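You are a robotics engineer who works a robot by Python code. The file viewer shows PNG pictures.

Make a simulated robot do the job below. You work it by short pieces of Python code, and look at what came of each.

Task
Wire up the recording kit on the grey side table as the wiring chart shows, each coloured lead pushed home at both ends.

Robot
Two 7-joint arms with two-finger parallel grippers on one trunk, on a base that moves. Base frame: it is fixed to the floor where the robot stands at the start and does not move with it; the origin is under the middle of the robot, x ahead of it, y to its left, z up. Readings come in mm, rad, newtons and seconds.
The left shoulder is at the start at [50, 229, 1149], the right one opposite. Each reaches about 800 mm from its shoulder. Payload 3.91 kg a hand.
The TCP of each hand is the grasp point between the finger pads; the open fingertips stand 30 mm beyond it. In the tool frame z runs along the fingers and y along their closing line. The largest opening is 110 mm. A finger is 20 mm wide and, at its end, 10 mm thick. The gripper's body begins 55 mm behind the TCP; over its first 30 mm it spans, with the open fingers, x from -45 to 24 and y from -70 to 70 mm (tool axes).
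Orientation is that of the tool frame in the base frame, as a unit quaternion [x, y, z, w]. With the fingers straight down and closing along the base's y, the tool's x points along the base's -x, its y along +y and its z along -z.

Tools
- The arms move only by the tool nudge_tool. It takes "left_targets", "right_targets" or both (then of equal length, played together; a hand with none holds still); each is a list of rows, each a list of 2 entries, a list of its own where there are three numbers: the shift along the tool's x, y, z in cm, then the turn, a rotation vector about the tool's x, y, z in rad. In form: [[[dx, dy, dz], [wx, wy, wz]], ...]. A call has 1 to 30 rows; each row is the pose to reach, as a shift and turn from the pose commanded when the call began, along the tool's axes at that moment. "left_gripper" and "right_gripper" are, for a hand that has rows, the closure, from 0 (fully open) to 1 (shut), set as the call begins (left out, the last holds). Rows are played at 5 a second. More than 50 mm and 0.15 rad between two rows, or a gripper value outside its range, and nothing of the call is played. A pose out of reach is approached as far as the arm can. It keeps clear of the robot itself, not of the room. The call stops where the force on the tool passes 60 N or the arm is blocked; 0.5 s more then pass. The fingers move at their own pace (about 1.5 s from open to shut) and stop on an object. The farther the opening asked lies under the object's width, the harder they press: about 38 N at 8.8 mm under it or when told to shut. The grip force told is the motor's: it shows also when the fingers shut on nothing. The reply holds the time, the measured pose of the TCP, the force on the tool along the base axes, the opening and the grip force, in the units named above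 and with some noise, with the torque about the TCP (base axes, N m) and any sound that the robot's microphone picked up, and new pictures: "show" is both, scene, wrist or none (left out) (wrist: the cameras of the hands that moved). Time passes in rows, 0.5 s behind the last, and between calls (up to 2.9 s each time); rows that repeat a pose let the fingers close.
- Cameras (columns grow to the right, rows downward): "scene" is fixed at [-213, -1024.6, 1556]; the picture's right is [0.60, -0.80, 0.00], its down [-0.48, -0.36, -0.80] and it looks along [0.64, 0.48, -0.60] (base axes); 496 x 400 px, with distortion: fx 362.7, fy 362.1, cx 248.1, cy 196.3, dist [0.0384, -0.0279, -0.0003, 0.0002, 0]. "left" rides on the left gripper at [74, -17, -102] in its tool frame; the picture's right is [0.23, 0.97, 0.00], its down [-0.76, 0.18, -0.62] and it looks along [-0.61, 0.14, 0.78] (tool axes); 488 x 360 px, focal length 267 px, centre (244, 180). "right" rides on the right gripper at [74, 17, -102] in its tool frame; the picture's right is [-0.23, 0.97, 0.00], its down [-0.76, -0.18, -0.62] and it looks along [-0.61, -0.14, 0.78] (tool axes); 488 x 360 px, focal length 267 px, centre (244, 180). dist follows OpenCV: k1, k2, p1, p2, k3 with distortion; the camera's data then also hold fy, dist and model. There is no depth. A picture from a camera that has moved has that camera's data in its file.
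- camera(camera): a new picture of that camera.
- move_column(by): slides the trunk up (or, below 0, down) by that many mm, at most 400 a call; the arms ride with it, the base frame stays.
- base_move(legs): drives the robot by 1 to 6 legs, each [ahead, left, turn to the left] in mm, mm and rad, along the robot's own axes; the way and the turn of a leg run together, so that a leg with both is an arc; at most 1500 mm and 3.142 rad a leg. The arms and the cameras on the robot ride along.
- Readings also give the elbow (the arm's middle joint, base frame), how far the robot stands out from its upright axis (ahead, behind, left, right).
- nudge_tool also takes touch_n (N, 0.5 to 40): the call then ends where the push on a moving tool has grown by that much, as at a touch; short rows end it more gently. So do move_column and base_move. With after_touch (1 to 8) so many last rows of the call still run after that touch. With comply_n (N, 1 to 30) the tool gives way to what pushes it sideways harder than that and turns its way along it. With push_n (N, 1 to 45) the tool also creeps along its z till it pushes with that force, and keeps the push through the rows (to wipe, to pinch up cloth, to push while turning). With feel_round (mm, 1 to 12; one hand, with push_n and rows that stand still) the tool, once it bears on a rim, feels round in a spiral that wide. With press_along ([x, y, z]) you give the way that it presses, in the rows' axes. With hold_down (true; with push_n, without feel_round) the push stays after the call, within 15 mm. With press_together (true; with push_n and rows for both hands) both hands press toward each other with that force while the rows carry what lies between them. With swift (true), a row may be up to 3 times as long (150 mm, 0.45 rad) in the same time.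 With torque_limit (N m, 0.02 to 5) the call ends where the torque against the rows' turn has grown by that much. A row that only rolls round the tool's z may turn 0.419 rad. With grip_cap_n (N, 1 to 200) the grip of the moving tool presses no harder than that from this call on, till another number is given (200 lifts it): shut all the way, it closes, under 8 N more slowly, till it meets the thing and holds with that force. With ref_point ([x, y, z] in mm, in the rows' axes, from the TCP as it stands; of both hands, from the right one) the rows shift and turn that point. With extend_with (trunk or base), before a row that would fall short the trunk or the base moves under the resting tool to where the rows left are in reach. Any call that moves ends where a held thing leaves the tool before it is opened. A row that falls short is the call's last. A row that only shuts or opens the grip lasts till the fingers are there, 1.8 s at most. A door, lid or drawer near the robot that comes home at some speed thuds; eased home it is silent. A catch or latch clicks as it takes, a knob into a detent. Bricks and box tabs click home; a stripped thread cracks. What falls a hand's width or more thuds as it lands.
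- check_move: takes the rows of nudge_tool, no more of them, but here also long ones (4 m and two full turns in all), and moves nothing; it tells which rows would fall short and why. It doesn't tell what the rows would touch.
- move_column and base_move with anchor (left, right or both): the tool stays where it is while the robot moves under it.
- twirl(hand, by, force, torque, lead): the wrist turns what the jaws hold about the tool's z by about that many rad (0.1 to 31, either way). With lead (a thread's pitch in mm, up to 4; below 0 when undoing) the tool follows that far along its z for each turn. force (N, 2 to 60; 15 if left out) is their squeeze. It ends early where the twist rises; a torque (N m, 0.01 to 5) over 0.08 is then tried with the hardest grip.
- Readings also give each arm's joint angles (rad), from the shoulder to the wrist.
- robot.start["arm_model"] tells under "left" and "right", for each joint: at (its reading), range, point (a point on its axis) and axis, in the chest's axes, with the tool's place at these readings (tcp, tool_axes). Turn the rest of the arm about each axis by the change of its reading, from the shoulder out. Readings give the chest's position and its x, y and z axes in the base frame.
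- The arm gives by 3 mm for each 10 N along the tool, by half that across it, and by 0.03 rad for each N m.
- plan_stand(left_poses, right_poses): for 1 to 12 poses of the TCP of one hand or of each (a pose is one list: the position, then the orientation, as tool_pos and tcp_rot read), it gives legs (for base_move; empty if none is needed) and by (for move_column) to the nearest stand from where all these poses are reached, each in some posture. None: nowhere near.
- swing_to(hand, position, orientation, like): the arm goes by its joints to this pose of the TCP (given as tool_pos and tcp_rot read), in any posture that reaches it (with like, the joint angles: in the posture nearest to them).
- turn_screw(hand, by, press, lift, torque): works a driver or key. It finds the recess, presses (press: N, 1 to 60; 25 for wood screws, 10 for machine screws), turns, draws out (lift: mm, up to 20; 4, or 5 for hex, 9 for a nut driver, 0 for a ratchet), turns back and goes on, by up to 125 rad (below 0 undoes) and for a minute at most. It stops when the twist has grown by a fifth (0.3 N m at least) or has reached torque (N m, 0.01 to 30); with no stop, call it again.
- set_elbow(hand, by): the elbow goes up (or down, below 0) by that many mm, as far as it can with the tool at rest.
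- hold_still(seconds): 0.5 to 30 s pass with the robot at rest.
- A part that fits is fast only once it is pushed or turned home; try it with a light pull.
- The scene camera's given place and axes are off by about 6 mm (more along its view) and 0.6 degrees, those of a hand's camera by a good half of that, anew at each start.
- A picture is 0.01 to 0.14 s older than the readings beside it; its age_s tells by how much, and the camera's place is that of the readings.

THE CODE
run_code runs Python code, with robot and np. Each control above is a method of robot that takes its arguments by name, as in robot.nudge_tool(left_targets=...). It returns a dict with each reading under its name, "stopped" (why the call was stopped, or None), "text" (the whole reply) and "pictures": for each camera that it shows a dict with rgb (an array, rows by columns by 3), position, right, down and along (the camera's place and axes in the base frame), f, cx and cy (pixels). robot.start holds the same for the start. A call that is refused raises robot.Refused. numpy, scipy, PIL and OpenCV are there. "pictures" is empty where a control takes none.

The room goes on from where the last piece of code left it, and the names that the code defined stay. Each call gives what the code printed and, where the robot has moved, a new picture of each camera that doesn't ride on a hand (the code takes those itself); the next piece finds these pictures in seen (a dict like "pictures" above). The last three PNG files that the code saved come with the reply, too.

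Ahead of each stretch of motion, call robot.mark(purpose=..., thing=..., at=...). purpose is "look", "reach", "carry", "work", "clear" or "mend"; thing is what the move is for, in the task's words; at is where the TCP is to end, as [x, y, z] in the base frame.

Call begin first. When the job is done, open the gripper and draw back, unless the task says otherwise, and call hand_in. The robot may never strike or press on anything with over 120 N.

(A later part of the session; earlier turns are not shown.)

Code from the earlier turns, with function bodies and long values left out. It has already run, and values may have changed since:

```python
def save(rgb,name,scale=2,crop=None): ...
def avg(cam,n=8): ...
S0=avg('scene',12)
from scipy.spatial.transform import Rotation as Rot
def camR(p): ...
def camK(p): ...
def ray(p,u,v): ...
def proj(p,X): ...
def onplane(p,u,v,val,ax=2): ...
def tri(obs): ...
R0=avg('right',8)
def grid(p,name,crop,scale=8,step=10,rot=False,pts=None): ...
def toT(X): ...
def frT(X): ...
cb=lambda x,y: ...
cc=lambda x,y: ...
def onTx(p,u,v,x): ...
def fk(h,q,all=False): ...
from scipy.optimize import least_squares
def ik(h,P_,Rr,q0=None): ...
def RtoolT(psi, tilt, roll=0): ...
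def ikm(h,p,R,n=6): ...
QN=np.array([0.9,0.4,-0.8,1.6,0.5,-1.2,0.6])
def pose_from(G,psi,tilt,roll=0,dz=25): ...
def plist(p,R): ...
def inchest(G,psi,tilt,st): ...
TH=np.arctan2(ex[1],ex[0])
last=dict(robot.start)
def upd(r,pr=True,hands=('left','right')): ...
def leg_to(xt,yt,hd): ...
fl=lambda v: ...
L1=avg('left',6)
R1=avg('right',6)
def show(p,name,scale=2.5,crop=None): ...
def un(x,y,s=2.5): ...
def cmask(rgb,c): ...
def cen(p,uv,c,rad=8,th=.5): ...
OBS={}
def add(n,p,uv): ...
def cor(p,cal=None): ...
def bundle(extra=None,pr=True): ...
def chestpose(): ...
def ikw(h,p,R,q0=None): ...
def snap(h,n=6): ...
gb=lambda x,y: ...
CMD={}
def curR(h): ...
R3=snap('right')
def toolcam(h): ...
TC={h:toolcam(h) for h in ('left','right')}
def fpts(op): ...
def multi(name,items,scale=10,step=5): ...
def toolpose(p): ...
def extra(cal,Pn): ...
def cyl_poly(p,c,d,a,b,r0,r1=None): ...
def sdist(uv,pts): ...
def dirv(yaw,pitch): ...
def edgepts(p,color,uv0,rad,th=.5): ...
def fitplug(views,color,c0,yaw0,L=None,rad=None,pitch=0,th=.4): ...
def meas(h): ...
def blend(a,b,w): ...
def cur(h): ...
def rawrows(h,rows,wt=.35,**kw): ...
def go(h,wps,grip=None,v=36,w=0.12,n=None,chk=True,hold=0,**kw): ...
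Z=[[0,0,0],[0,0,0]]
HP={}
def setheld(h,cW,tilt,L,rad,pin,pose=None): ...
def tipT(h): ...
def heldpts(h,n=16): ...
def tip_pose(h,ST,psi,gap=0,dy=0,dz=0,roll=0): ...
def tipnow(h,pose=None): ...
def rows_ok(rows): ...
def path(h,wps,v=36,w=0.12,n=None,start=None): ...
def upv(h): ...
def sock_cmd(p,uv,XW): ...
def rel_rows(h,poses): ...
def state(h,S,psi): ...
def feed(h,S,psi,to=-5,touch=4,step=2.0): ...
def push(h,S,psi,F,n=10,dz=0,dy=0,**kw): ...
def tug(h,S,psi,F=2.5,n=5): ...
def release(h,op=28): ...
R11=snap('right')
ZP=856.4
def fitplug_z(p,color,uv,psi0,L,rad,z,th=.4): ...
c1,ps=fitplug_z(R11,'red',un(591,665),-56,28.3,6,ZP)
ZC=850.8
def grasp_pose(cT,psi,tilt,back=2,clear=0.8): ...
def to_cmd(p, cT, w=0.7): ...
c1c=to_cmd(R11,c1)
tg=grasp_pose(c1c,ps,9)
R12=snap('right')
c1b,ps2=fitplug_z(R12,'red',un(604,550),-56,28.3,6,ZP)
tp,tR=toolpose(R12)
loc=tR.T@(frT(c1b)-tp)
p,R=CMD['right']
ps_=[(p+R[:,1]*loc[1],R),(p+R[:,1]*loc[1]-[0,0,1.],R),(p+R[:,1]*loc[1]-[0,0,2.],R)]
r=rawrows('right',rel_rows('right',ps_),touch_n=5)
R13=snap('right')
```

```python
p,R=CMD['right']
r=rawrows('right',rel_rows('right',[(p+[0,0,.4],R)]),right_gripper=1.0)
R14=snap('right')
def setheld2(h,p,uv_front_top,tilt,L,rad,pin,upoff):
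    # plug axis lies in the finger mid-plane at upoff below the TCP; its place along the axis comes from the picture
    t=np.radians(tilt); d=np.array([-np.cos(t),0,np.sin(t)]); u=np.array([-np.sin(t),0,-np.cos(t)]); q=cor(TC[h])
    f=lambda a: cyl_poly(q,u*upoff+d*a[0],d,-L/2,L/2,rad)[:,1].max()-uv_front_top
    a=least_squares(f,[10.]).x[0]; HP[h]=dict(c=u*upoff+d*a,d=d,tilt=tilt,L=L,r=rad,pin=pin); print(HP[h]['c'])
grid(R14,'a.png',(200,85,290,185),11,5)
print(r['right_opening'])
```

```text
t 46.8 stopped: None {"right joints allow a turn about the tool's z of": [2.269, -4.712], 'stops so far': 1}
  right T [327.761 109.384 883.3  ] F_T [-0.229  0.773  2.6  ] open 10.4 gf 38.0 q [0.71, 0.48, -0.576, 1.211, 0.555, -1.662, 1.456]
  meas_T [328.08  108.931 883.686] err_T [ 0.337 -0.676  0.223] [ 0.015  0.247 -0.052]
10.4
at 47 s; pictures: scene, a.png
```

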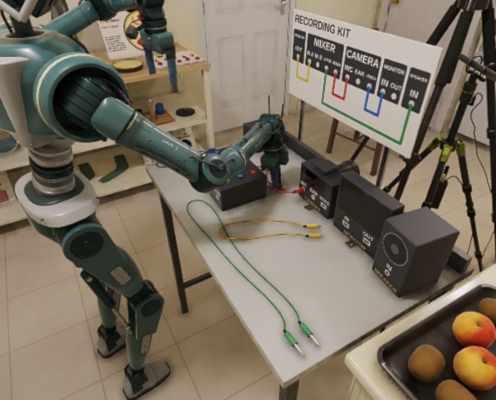

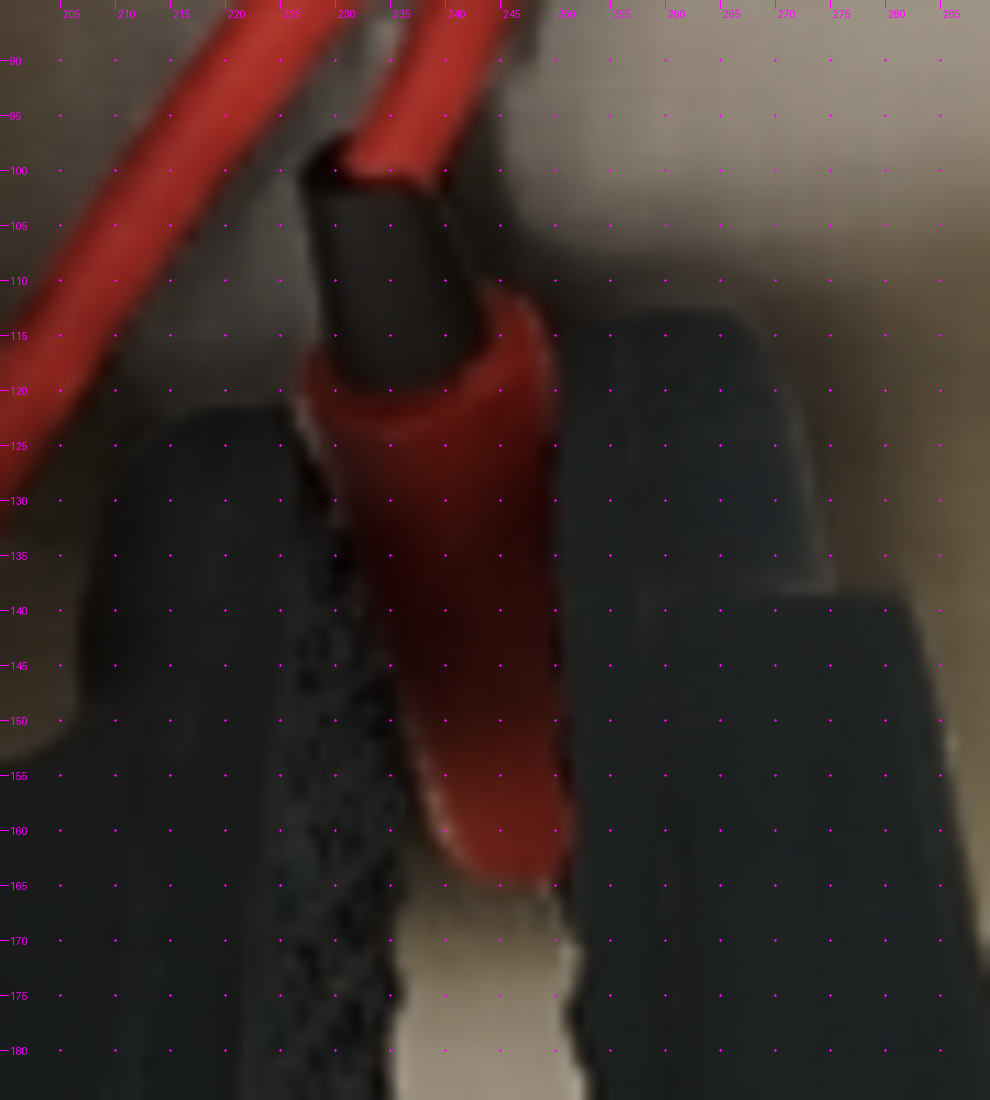

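```python
setheld2('right',R14,165.2,9,28.5,6,14,-28.4)
robot.mark(purpose='carry',thing='red lead plug to mixer',at=fl(frT([85,100,916])))
p,R=CMD['right']
r=go('right',[(p+[0,0,30],R),pose_from((300,50,915),-50,9,dz=28),pose_from((205,25,910),-30,9,dz=28)],v=28)
R15=snap('right'); show(R15,'r.png')
def reach(st,items):
    for h,a in items:
        q,e=ik(h,*inchest(*a,st),QN); el=Rot.from_euler('z',st[3],degrees=True).apply(fk(h,q,True)[2][3])+st[:3]; print('  ',h,a,int(e),q.round(2),el.round(0))
for st in [(-285,235,1260,-10),(-285,200,1260,-5)]:
    print(st); reach(st,[('left',((245,186,935),-70,18)),('right',((50,100,888),0,9)),('right',((60,271,888),0,18)),('right',((307,-118,856),-28,18)),('right',((288,-152,856),-28,18))])
```

```text
[-2.925  0.    29.217]
t 49.4 stopped: None {"right joints allow a turn about the tool's z of": [2.269, -4.363], 'stops so far': 1}
  right T [202.166  30.987 935.9  ] F_T [ 1.059  0.573 -0.8  ] open 10.4 gf 37.6 q [0.264, 0.934, -0.358, 1.937, 0.836, -1.705, 1.244]
  meas_T [202.625  31.338 935.512] err_T [ 1.419  4.148 -2.143] [ 0.015  0.213 -0.231]
(-285, 235, 1260, -10)
   left ((245, 186, 935), -70, 18) 0 [ 0.91  0.33 -0.97  1.46  0.96 -1.48 -0.18] [  58.  494. 1086.]
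   right ((50, 100, 888), 0, 9) 0 [ 0.54  0.44 -1.04  2.07  0.59 -1.81  1.  ] [-142. -142. 1019.]
   right ((60, 271, 888), 0, 18) 0 [ 0.54 -0.04 -1.25  1.77  0.23 -1.83  1.14] [-109.    4.  998.]
   right ((307, -118, 856), -28, 18) 0 [ 0.9   0.31 -0.77  0.89  0.56 -1.29  0.68] [ -49. -121. 1085.]
   right ((288, -152, 856), -28, 18) 0 [ 0.85  0.41 -0.75  0.99  0.59 -1.3   0.65] [ -69. -147. 1081.]
(-285, 200, 1260, -5)
   left ((245, 186, 935), -70, 18) 0 [ 0.92  0.31 -0.97  1.43  0.98 -1.48 -0.27] [  37.  479. 1087.]
   right ((50, 100, 888), 0, 9) 0 [ 0.5   0.42 -1.03  2.09  0.54 -1.86  1.09] [-116. -154. 1010.]
   right ((60, 271, 888), 0, 18) 0 [ 0.53 -0.08 -1.23  1.73  0.2  -1.85  1.2 ] [-90.  -2. 998.]
   right ((307, -118, 856), -28, 18) 0 [ 0.82  0.4  -0.75  1.08  0.54 -1.36  0.8 ] [ -43. -159. 1072.]
   right ((288, -152, 856), -28, 18) 0 [ 0.76  0.5  -0.72  1.17  0.58 -1.36  0.78] [ -64. -186. 1069.]
at 49 s; pictures: scene, r.png
```

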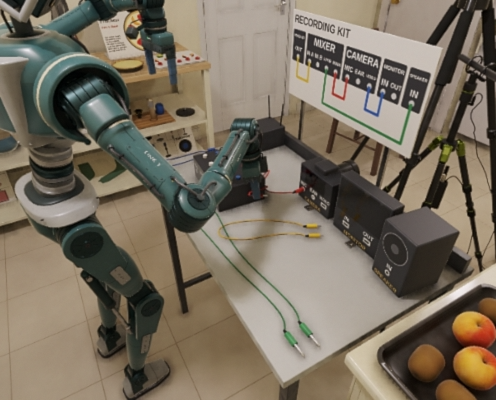

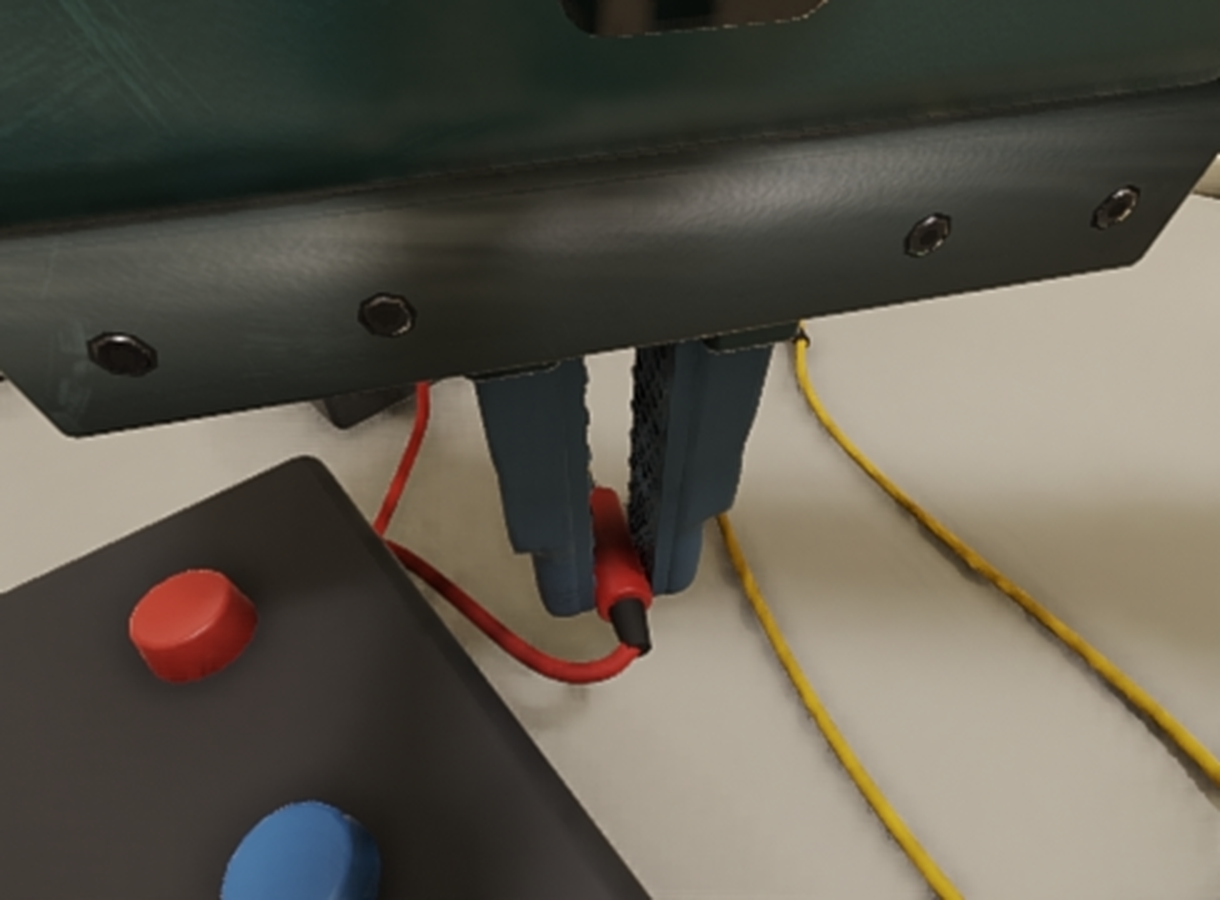

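```python
def base_to(xt,yt,hd,**kw):
    lg=leg_to(xt,yt,hd); print(lg); r=upd(robot.base_move(legs=[lg],**kw))
    print('base',toT(list(r['robot x, y, heading'][:2])+[0]),np.degrees(r['robot x, y, heading'][2]-TH),r['chest position'][2])
    for h in CMD: CMD[h]=meas(h)
    return r
r=base_to(-288,225,-8,anchor='right')
L2=snap('left'); show(L2,'l.png')
```

```text
[-15.115013488759228, -65.04128082314458, -0.3656057525701098]
t 53.1 stopped: None {'stops so far': 1}
  left T [  59.214  166.617 1212.9  ] F_T [-0.813 -0.138  0.6  ] open 109.9 gf 0.1 q [1.871, 0.255, -1.419, 1.801, -1.232, 1.719, -1.546]
  right T [198.351  23.747 935.2  ] F_T [ 0.475 -0.338  0.6  ] open 10.4 gf 38.4 q [0.752, 0.304, -0.787, 1.524, 0.586, -1.805, 1.115]
base [-287.7    225.541    0.   ] -8.652842288460489 1260.0
at 53 s; pictures: scene, l.png
```

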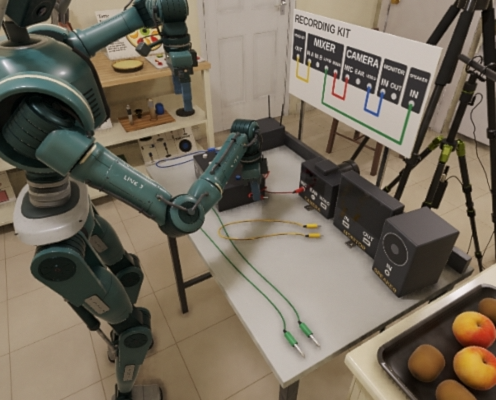

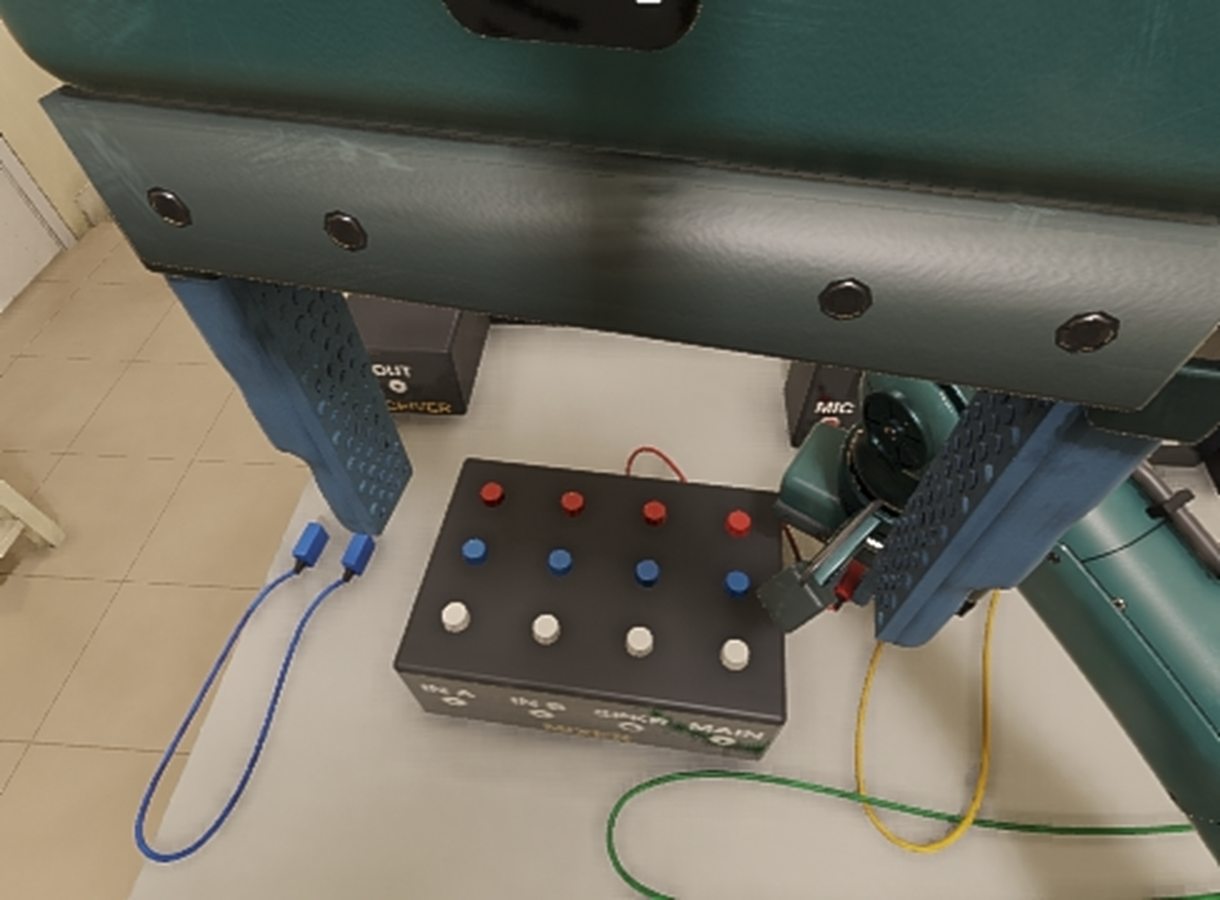

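```python
multi('a.png',[(L2,(85,10,155,55),None),(R1,(290,98,350,135),None)],10,100)
multi('b.png',[(R0,(245,168,295,203),None),(S0,(210,215,245,245),None)],14,100)
grid(L2,'c.png',(170,50,335,105),8,10)
```

```text
at 53 s; pictures: a.png, b.png, c.png
```

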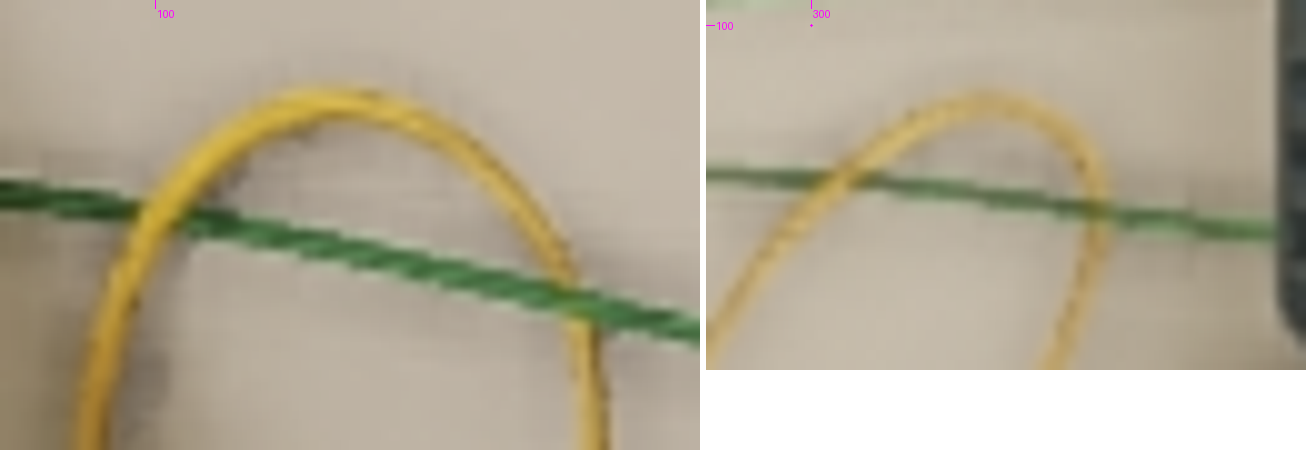

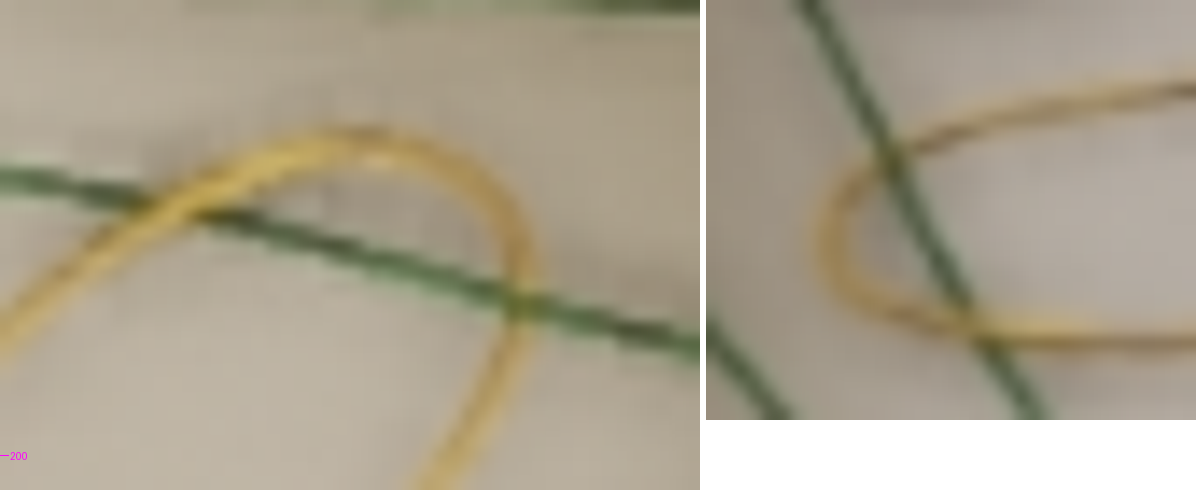

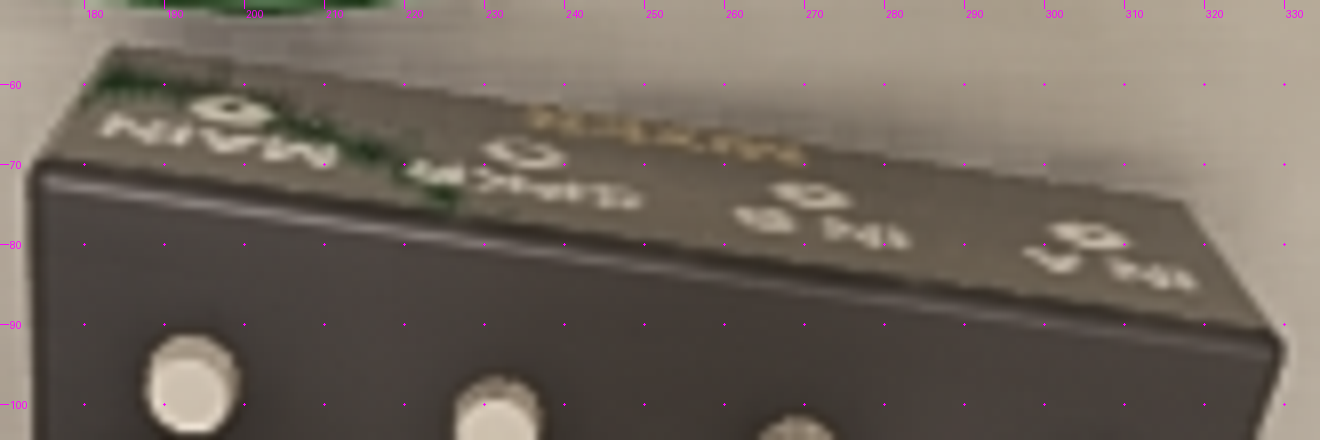

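```python
add('INA',L2,(305.6,78.8)); add('M4',L2,(198.4,63.0)); add('M3',L2,(235.1,68.5)); add('M2',L2,(271,73.7))
add('M4',S0,cb(543,785)); add('M3',S0,cb(492,722)); add('M2',S0,cb(443,660)); add('M2',L1,cen(L1,un(897,868),'white',5))
add('recv',L2,cen(L2,un(398,385),'white',3.6))
for n,c,uv in [('k11','white',(455,616)),('k21','white',(545,628)),('k31','white',(639,640)),('k22','blue',(559,561)),('k32','blue',(646,572)),('k42','blue',(737,582)),('k33','red',(654,512)),('k43','red',(738,522))]: add(n,L2,cen(L2,un(*uv),c,8))
add('b1',L2,cen(L2,un(311,543),'blue',9)); add('b2',L2,cen(L2,un(357,553),'blue',8)); add('b1',L1,cen(L1,un(645,566),'blue',9)); add('b2',L1,cen(L1,un(691,593),'blue',9))
bundle(extra,['INA','M2','M3','M4','recv','k33','k43','k22','b1','b2','MIC','VID'])
p,R=pose_from((228,225,1050),-70,16)
q,e=ikw('left',p,R,np.array([1.1,0.4,-1.2,1.5,1.1,-1.5,-0.2])); print(q,e)
assert e<2
robot.mark(purpose='reach',thing='mixer, to steady it',at=fl(frT([245,193,962])))
r=upd(robot.swing_to(hand='left',position=fl(p),orientation=plist(p,R)[3:],like=[float(v) for v in q])); CMD['left']=blend((p,R),meas('left'),.5)
L3=snap('left'); show(L3,'l.png')
```

```text
scene [-3.306  4.616 -2.477 -0.835 -7.08   0.039] +- [2.8 3.6 2.2 3.1 2.5 2.4]
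left [ 3.486 -0.769 -1.658 -3.975 -1.367  7.398] +- [0.4 0.4 0.6 1.7 1.2 1.1]
right [ 1.423  1.138  5.602 -6.439 -2.627  2.954] +- [0.2 0.2 0.4 1.1 0.9 1.3]
recv [383.9 383.1 886.5] [1.5 0.9 0.9] [0.7, 0.2, 0.4]
INA [113.9 271.4 886.8] [0.7 0.5 0.7] [0.8, 0.3, 0.4, 0.7]
k22 [191.9 213.6 932.8] [0.9 1.  1.9] [0.7, 0.4, 1.1]
k33 [236.3 155.9 933.6] [1.3 1.2 1.8] [0.6, 1.0, 2.7]
k43 [234.5 100.9 936.4] [0.7 0.4 0.5] [0.2, 0.8, 0.1, 0.2, 5.0]
MIC [365.    8.1 886.6] [0.7 0.6 0.6] [0.1, 0.2, 0.1]
VID [365.5 -91.2 886.6] [0.6 0.9 0.6] [0.3, 0.1, 0.2]
M4 [103.2 104.5 886.3] [1.1 0.9 2.3] [0.4, 2.6]
M3 [108.1 160.6 883.7] [1.2 0.8 2.5] [0.3, 1.4]
M2 [112.6 216.  886. ] [0.9 0.9 2. ] [1.3, 0.4, 1.0]
b1 [238.5 421.8 852.8] [2.5 0.9 3.7] [0.2, 0.2]
b2 [232.8 381.  854.4] [2.3 0.8 3.6] [0.2, 0.2]
[ 1.189  0.491 -1.056  1.649  1.258 -1.627 -0.052] 0.001700976784446431
t 58.0 stopped: None {'stops so far': 1}
  left T [ 226.055  231.862 1075.   ] F_T [-0.905 -0.178  0.1  ] open 109.9 gf 0.2 q [1.19, 0.494, -1.056, 1.649, 1.262, -1.627, -0.054]
  right T [198.328  23.3   935.2  ] F_T [-0.687  0.572  0.   ] open 10.4 gf 37.7 q [0.752, 0.304, -0.787, 1.524, 0.586, -1.805, 1.115]
at 58 s; pictures: scene, l.png
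```

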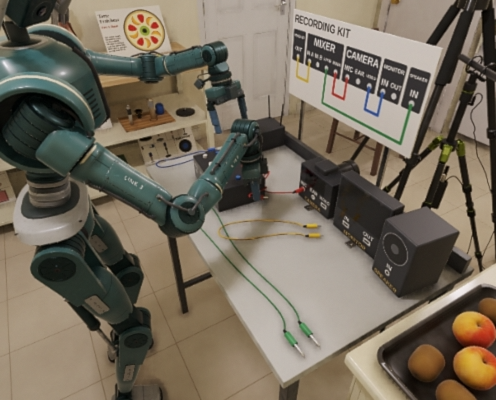

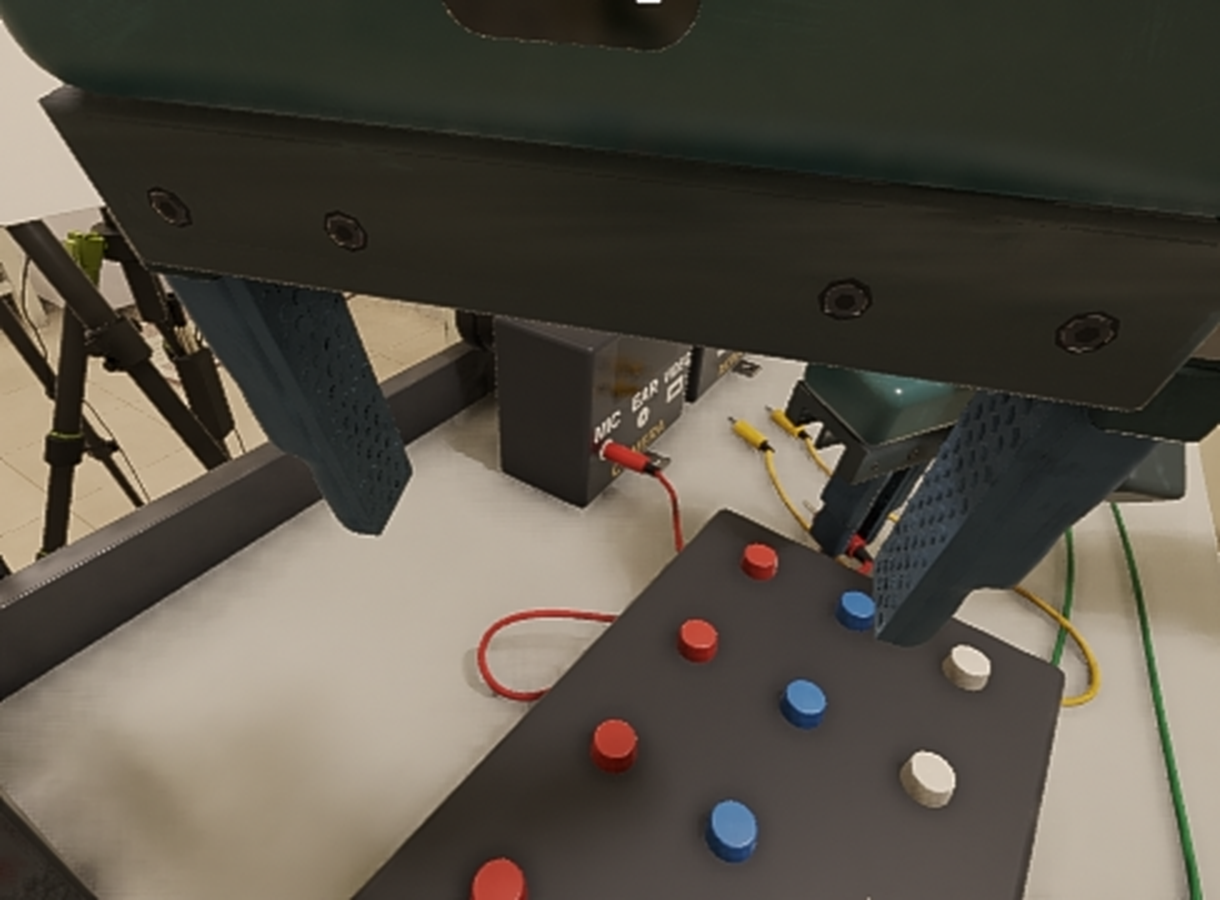

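```python
for n in list(OBS):
    if n[0]=='k' or n in('INA','M2','M3','M4'):
        new=[o for o in OBS[n] if o[0] is L2]; OBS[n]=[o for o in OBS[n] if o[0] is not L2]
        if new: OBS[n+'_']=new
for n,c,uv,rad in [('k43_','red',(759,561),11),('k33_','red',(697,640),12),('k32_','blue',(803,703),13),('k22_','blue',(731,830),15),('k31_','white',(928,779),15)]: add(n,L3,cen(L3,un(*uv),c,rad))
add('EAR',L3,cen(L3,un(643,418),'white',4)); add('VID',L3,un(675,391)); add('camFL',L3,un(584,509))
add('y1',L3,cen(L3,un(749,434),'yellow',9))
bundle(extra,['k43','k43_','k33','k33_','k32','k32_','k22','k22_','k31','k31_','MIC','EAR','VID','recv','b1','b2','y1'])
for n in ('INA_','M2_','M3_','M4_'): print(n,toT(onplane(cor(L2),*OBS[n][0][1:],887.2)))
for n in ('k11_','k21_','k42_'): print(n,toT(onplane(cor(L2),*OBS[n][0][1:],937.2)))
print('k43 in R15',toT(onplane(cor(R15),*cen(R15,un(192,625),'red',32),936.5)),'R11',toT(onplane(cor(R11),*cen(R11,un(1048,515),'red',26),936.5)))
print('loop',toT(onplane(cor(L3),*un(481,665),853)))
```

```text
scene [-1.11   2.869 -2.964 -1.159 -9.919  2.493] +- [2.7 3.3 2.2 2.8 2.4 2.4]
left [ 3.06  -0.179 -2.109 -0.288  3.593  2.938] +- [0.5 0.3 0.8 1.2 1.4 1.2]
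right [ 1.075  1.242  4.721 -6.389 -1.25   3.027] +- [0.3 0.2 0.5 1.  0.9 1.2]
y1 [ 305.9 -117.6  852.9] [0.7 1.1 1.2] [1.2, 0.7, 0.9, 1.5]
recv [381.1 385.  887.1] [1.3 0.9 0.9] [0.4, 0.2, 0.1]
k31 [145.1 159.3 939. ] [0.7 1.  1.5] [0.2, 0.1]
k22 [190.3 215.6 936. ] [0.9 0.9 1.7] [0.3, 0.1]
k32 [190.  159.7 936.7] [0.8 1.  1.5] [0.1, 0.1]
k33 [235.9 158.5 936.3] [0.9 1.  1.5] [0.2, 0.1]
k43 [235.3 102.5 937.2] [0.6 0.4 0.4] [0.1, 0.4, 0.4, 0.3]
MIC [364.2   8.2 887.2] [0.8 0.6 0.6] [0.3, 0.2, 0.2]
EAR [363.9 -41.3 887.5] [0.6 0.7 0.6] [0.4, 0.1, 0.1, 0.8]
VID [364.1 -90.6 887.5] [0.6 0.9 0.6] [0.5, 0.3, 0.3, 1.1]
b1 [234.7 422.3 855.1] [2.4 0.9 3.7] [0.1, 0.1]
b2 [229.4 381.7 856.5] [2.2 0.8 3.6] [0.1, 0.1]
k31_ [139.2 159.7 940.7] [0.5 0.6 0.9] [0.3, 0.1]
k22_ [187.9 212.7 936.3] [0.4 0.6 1.2] [0.2, 0.1]
k32_ [184.1 157.1 936.9] [0.5 0.7 1.1] [0.4, 0.2]
k33_ [228.8 154.1 937. ] [0.5 0.9 1.3] [0.6, 0.3]
k43_ [225.5  97.9 936.9] [0.5 0.9 1.1] [0.1, 0.1]
INA_ [112.486 273.179 887.2  ]
M2_ [108.846 217.673 887.2  ]
M3_ [105.298 161.498 887.2  ]
M4_ [101.492 105.484 887.2  ]
k11_ [147.749 271.57  937.2  ]
k21_ [144.658 215.864 937.2  ]
k42_ [181.1   100.553 937.2  ]
k43 in R15 [225.323  98.348 936.5  ] R11 [234.761 103.813 936.5  ]
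loop [335.246 167.044 853.   ]
at 58 s; pictures: none, as the robot has not moved
```

```python
for nm,p,l in [('R11',R11,[(860,440),(820,660),(778,895)]),('R12',R12,[(1018,290),(912,545),(866,895)]),('R13',R13,[(1027,290),(915,550),(873,895)]),('R15',R15,[(305,457),(0,593),(650,899)])]:
    print(nm,[toT(onplane(cor(p),*un(*a),929)).round(1) for a in l])
for nm,p,l in [('R12',R12,[(905,570),(866,895)]),('R3',R3,[(865,530),(1170,895)])]:
    print(nm,'bottom',[toT(onplane(cor(p),*un(*a),852)).round(1) for a in l])
S1=avg('scene',6); S1['cam']='scene'; grid(S1,'a.png',(200,130,330,240),8,50)
```

```text
R11 [array([268. ,  74.8, 929. ]), array([269.2, 142.3, 929. ]), array([269.8, 178.5, 929. ])]
R12 [array([275.6,  99.8, 929. ]), array([284.4, 146.4, 929. ]), array([284.8, 172.4, 929. ])]
R13 [array([274.7, 103.4, 929. ]), array([284.1, 149.6, 929. ]), array([284.4, 174.4, 929. ])]
R15 [array([258.8,  67.8, 929. ]), array([264. , 121.4, 929. ]), array([154. ,  72.5, 929. ])]
R12 bottom [array([270.7,  80.3, 852. ]), array([271., 146., 852.])]
R3 bottom [array([268. ,  75.1, 852. ]), array([269.4, 201.8, 852. ])]
at 58 s; pictures: a.png
```

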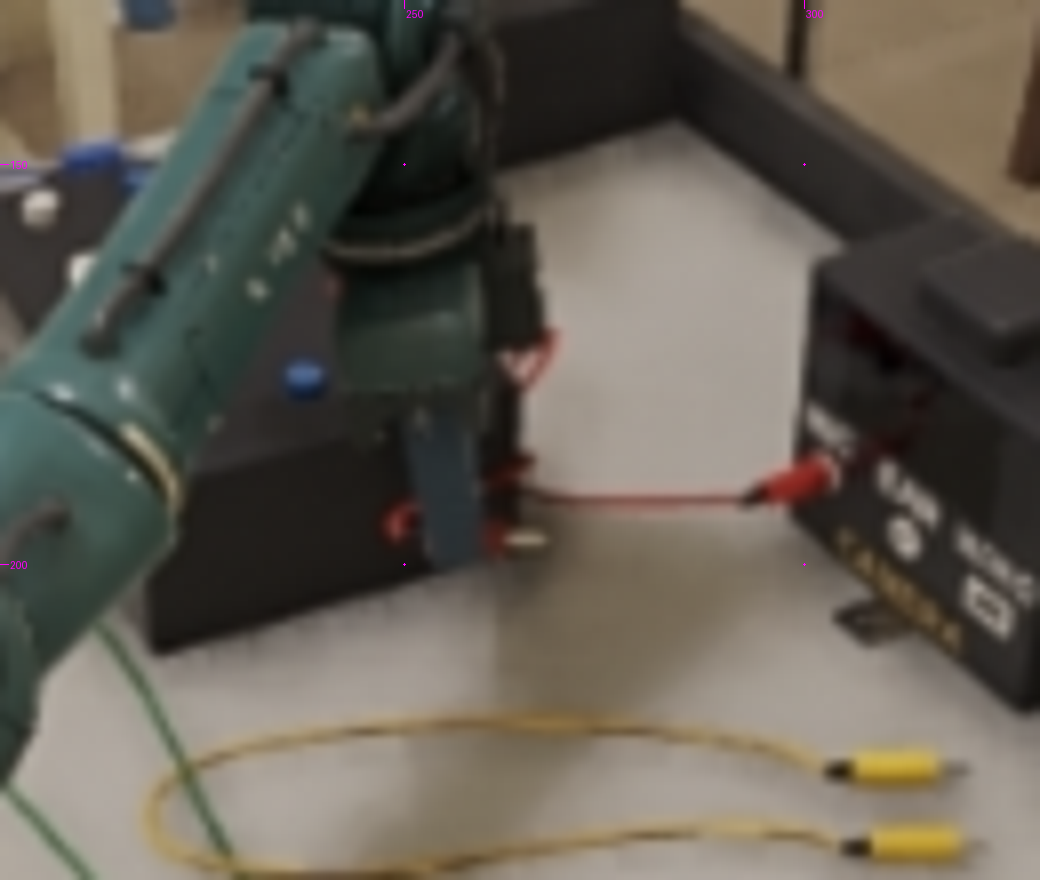

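```python
r=go('left',[pose_from((243,179,950),-70,16,dz=30)],grip=3,v=14)
L4=snap('left'); show(L4,'l.png')
```

```text
t 60.4 stopped: None {"left joints allow a turn about the tool's z of": [2.967, -3.84], 'stops so far': 1}
  left T [239.543 186.131 979.2  ] F_T [ 0.344 -0.286 -0.1  ] open 3.7 gf 0.1 q [1.08, 0.349, -1.154, 1.436, 1.114, -1.445, -0.119]
  meas_T [240.422 186.352 978.555] err_T [ 0.251 -0.419 -0.283] [ 0.015  0.212 -0.188]
at 60 s; pictures: scene, l.png
```

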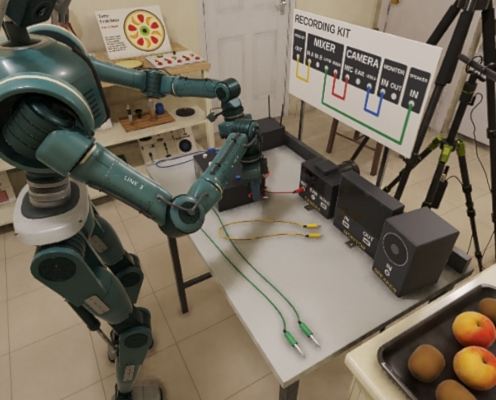

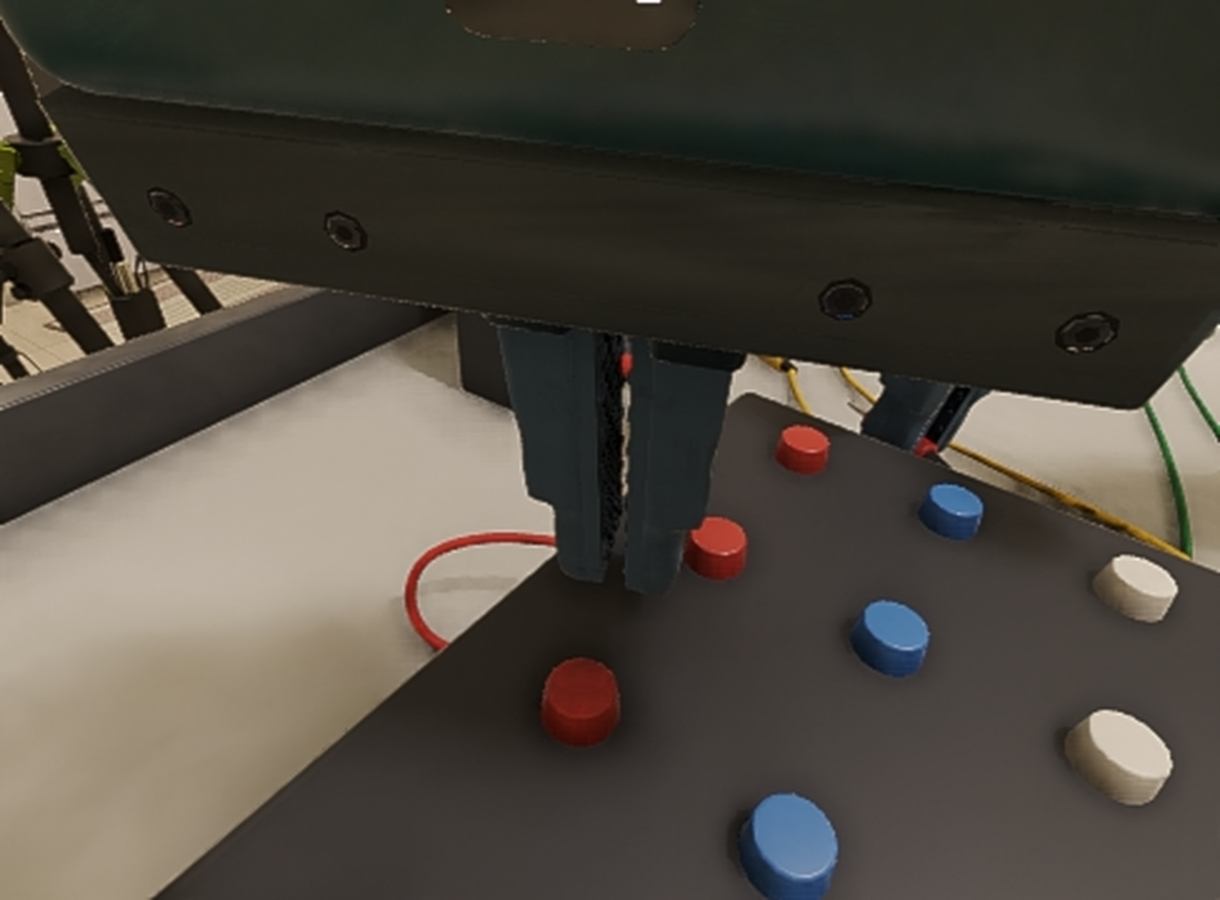

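```python
robot.mark(purpose='work',thing='hold the mixer down',at=fl(CMD['left'][0]-[0,0,17]))
p,R=CMD['left']
r=rawrows('left',rel_rows('left',[(p-[0,0,d],R) for d in (5,10,13,15,17,19,21)]),touch_n=4)
def holddown(h,F,n=5):
    R=CMD[h][1]; return rawrows(h,[Z]*n,push_n=F,hold_down=True,press_along=[float(a) for a in R.T@[0,0,-1]])
r=holddown('left',25)
PSM=-3.75; S=np.array([101.5,105.5,887.3])
robot.mark(purpose='carry',thing='red lead plug to mixer MAIN',at=fl(tip_pose('right',S,PSM,2)[0]))
r=go('right',[pose_from((115,15,905),-20,9,dz=28),pose_from((52,48,897),-10,9,dz=28),tip_pose('right',S,PSM,16,6,0)],v=18,touch_n=4)
R16=snap('right'); show(R16,'r.png'); L5=snap('left'); show(L5,'l.png'); print(last['left_force'])
```

```text
t 62.0 stopped: stopped in row 5 (left hand): the force on the tool changed by as much as was asked; the commanded pose now lies on the row's line, as far along as the tool got {"left joints allow a turn about the tool's z of": [2.967, -3.84], 'stops so far': 1, 'stopped in row 5 (left hand)': "the force on the tool changed by as much as was asked; the commanded pose now lies on the row's line, as far along as the tool got"}
  left T [239.347 187.574 966.6  ] F_T [-1.099 -0.482  0.8  ] open 3.7 gf 0.0 q [1.061, 0.349, -1.159, 1.426, 1.101, -1.424, -0.129]
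  meas_T [239.85  187.448 966.448] err_T [-0.409  0.824  8.709] [-0.034  0.106 -0.094]
t 63.1 stopped: None {'left_mean force': [-1.04, 3.66, 17.75], 'left_still pressing with': 25, 'right_mean force': [0.54, 0.13, 0.05], "left joints allow a turn about the tool's z of": [2.967, -3.84], 'stops so far': 1}
  left T [239.135 187.808 966.5  ] F_T [-3.867  4.092 25.9  ] open 3.7 gf 0.2 q [1.056, 0.349, -1.157, 1.421, 1.096, -1.415, -0.134]
  meas_T [239.394 187.548 966.315] err_T [-0.456  0.1   -0.133] [-0.281 -0.49  -0.041]
t 73.6 stopped: None {'left_still pressing with': 25, "right joints allow a turn about the tool's z of": [2.443, -4.887], 'stops so far': 1}
  right T [ 50.237 114.099 915.5  ] F_T [-0.08   0.183 -0.4  ] open 10.4 gf 38.3 q [0.52, 0.367, -1.007, 2.033, 0.538, -1.868, 1.061]
  meas_T [ 50.482 114.263 915.551] err_T [ 0.188 -0.606 -0.149] [ 0.177 -0.072 -0.073]
[-1.2, 5.7, 25.2]
at 74 s; pictures: scene, r.png, l.png
```

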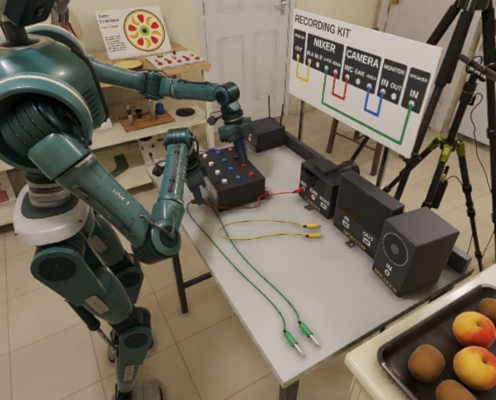

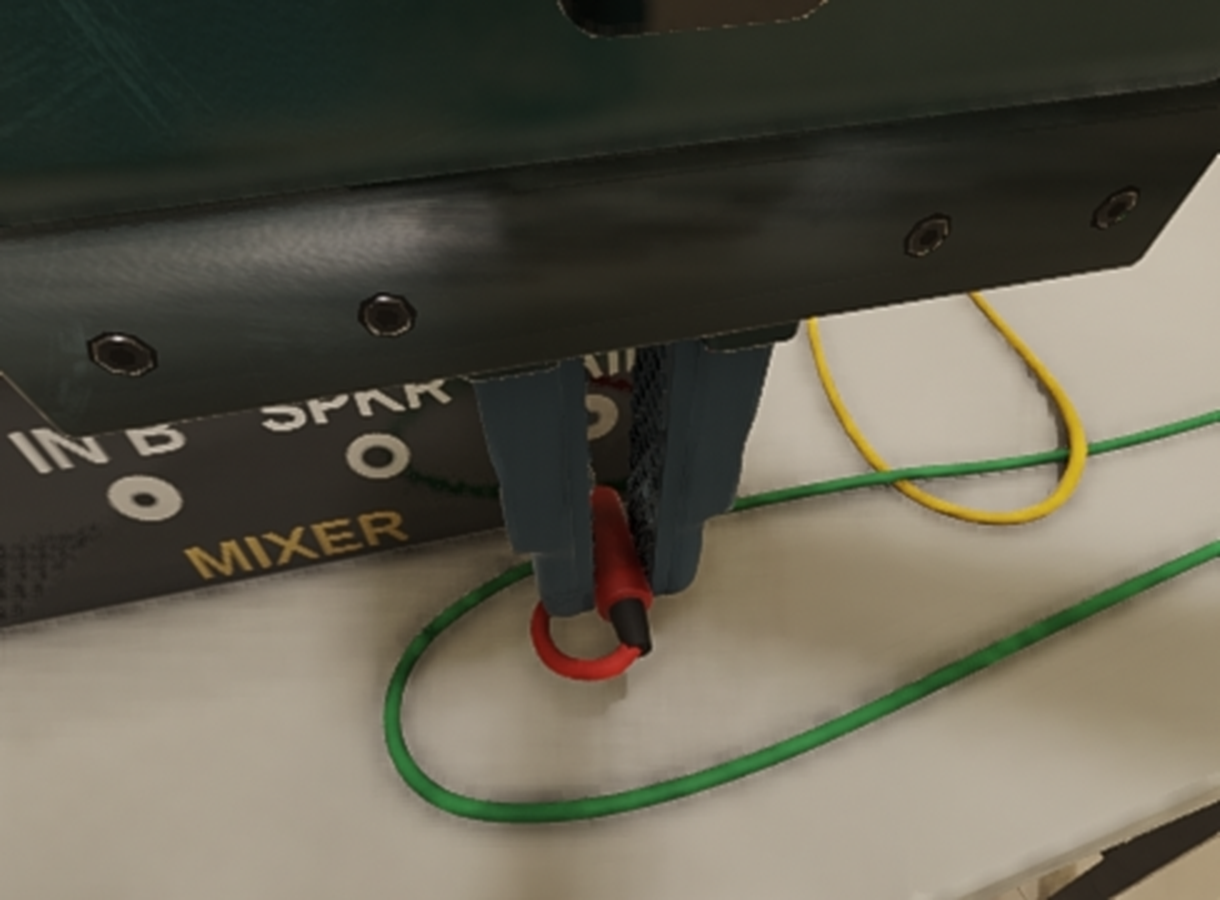

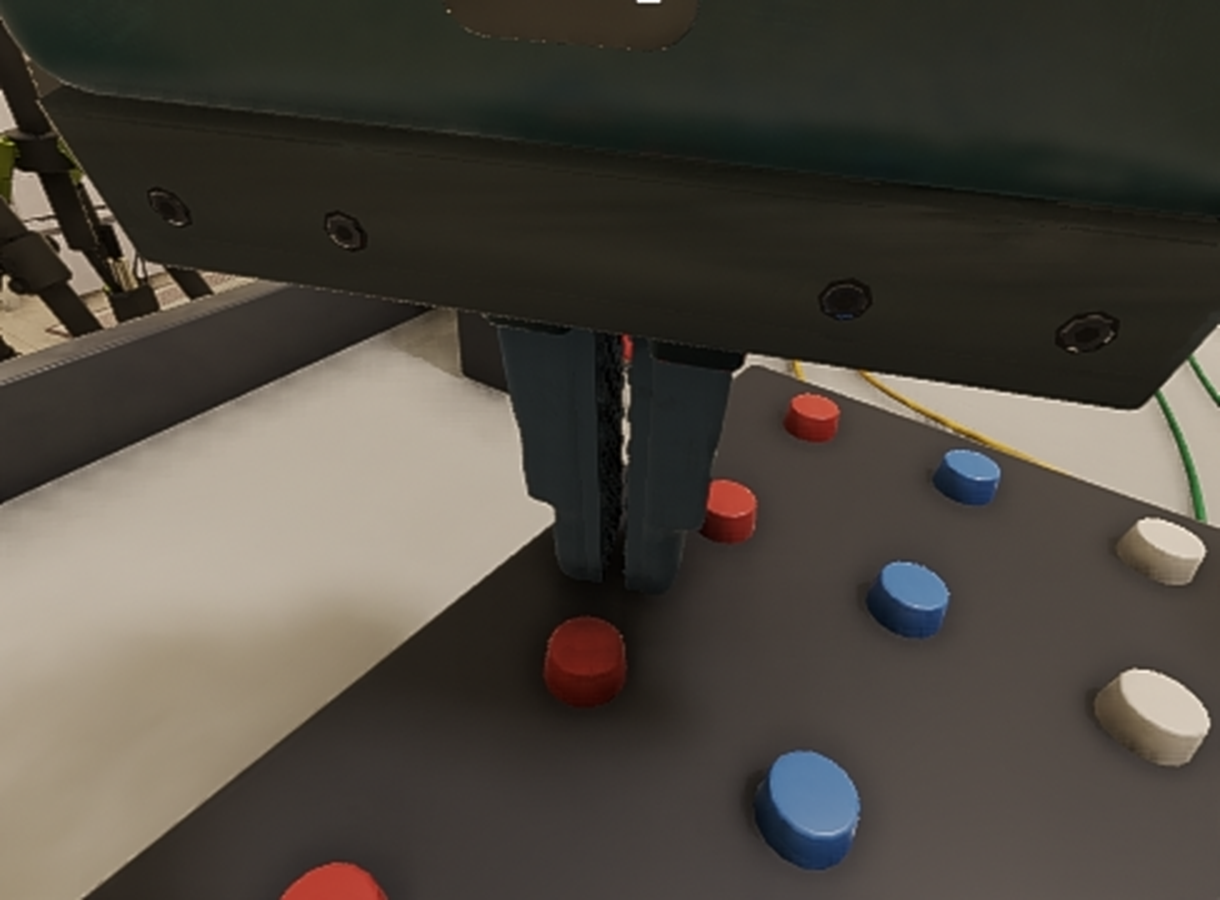

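```python
grid(R16,'a.png',(215,140,300,215),12,5,pts=np.r_[heldpts('right'),[proj(cor(R16),frT(S))]])
def cmdcam(p):
    h=p['cam']; q=dict(TC[h]); tp,tR=CMD[h]; q['position']=tp+tR@TC[h]['position']; q['right'],q['down'],q['along']=(tR@camR(TC[h])).T; q['rgb']=p['rgb']; return cor(q)
def ringc(p,uv,rad=18):
    u,v=uv; g=p['rgb'].mean(2); Y,X=np.mgrid[:360,:488]
    from scipy import ndimage
    w=(X-u)**2+(Y-v)**2<rad**2; lo,hi=np.percentile(g[w],[10,90]); m=(g>(lo+hi)/2)&w
    lab,n=ndimage.label(ndimage.binary_fill_holes(m)); m=lab==lab[int(round(v)),int(round(u))]
    return X[m].mean(),Y[m].mean()
q=cmdcam(R16)
m2=toT(onplane(q,*ringc(R16,un(145,498)),887.7)); m3=toT(onplane(q,*ringc(R16,un(379,455)),887.7)); print(m2,m3,m3-m2,np.linalg.norm(m3-m2),np.degrees(np.arctan2((m3-m2)[0],-(m3-m2)[1])),2*m3-m2, proj(q,frT(2*m3-m2)))
```

```text
[109.492 217.591 887.7  ] [106.188 161.833 887.7  ] [ -3.303 -55.758   0.   ] 55.85594211745212 -3.390317567741968 [102.885 106.075 887.7  ] [251.868 192.621]
at 74 s; pictures: a.png
```

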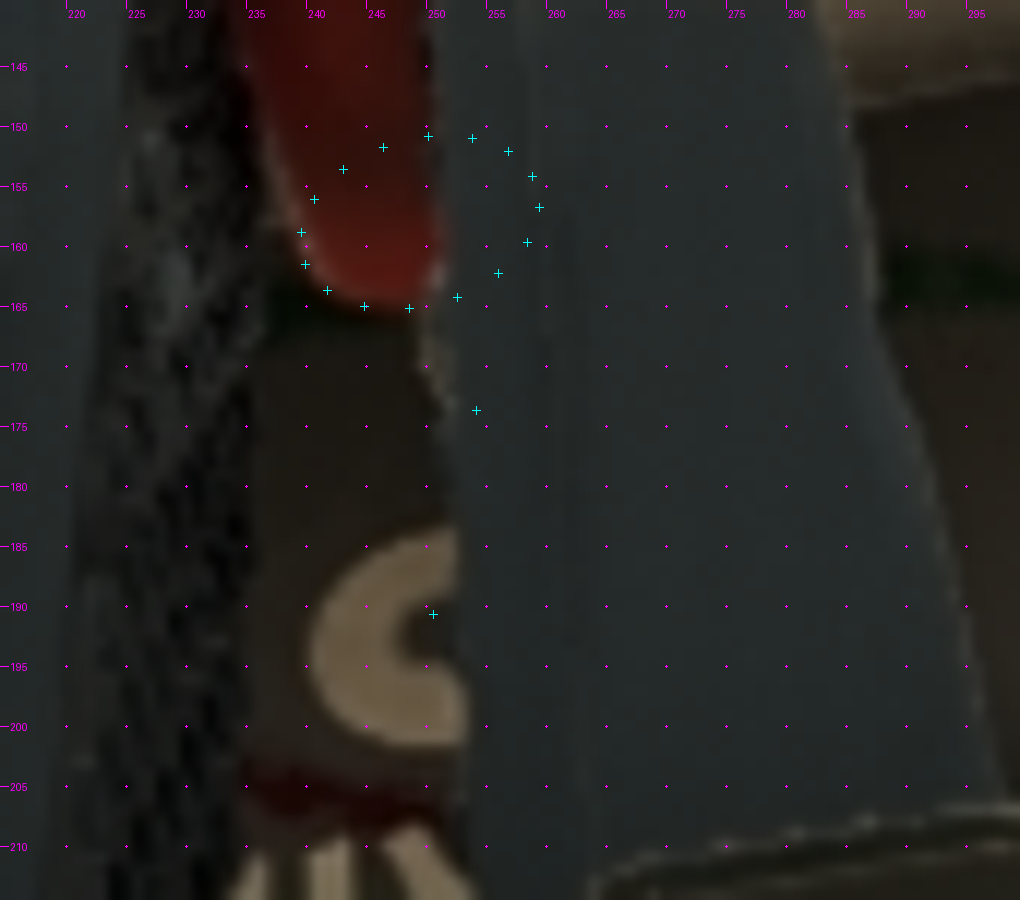

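```python
PSM=-3.55
S=toT(onplane(q,251.5,192.3,887.7)); print(S)
robot.mark(purpose='work',thing='push red plug home in mixer MAIN',at=fl(tip_pose('right',S,PSM,-14)[0]))
r=feed('right',S,PSM,2.0)
R17=snap('right'); q=cmdcam(R17)
a2=toT(onplane(q,*ringc(R17,proj(q,frT(m2))),887.7)); a3=toT(onplane(q,*ringc(R17,proj(q,frT(m3))),887.7)); print(a2-m2,a3-m3)
grid(R17,'a.png',(215,140,300,215),12,5,pts=np.r_[heldpts('right'),[proj(q,frT(S))]])
```

```text
[102.475 105.932 887.7  ]
t 75.3 stopped: None {'left_still pressing with': 25, "right joints allow a turn about the tool's z of": [2.094, -4.887], 'stops so far': 1}
  right T [ 64.751 107.139 915.7  ] F_T [ 0.063  0.355 -0.3  ] open 10.4 gf 37.7 q [0.546, 0.367, -0.988, 1.991, 0.557, -1.855, 1.025]
  meas_T [ 64.624 107.441 915.888] err_T [-0.214 -0.825 -0.212] [-0.153 -0.084  0.025]
  tip rel socket [-2.116 -0.894 -0.154] F [ 0.041  0.358 -0.3  ] M [-0.009  0.018  0.01 ]
[-0.158  0.783  0.   ] [-0.64   0.677  0.   ]
at 75 s; pictures: scene, a.png
```

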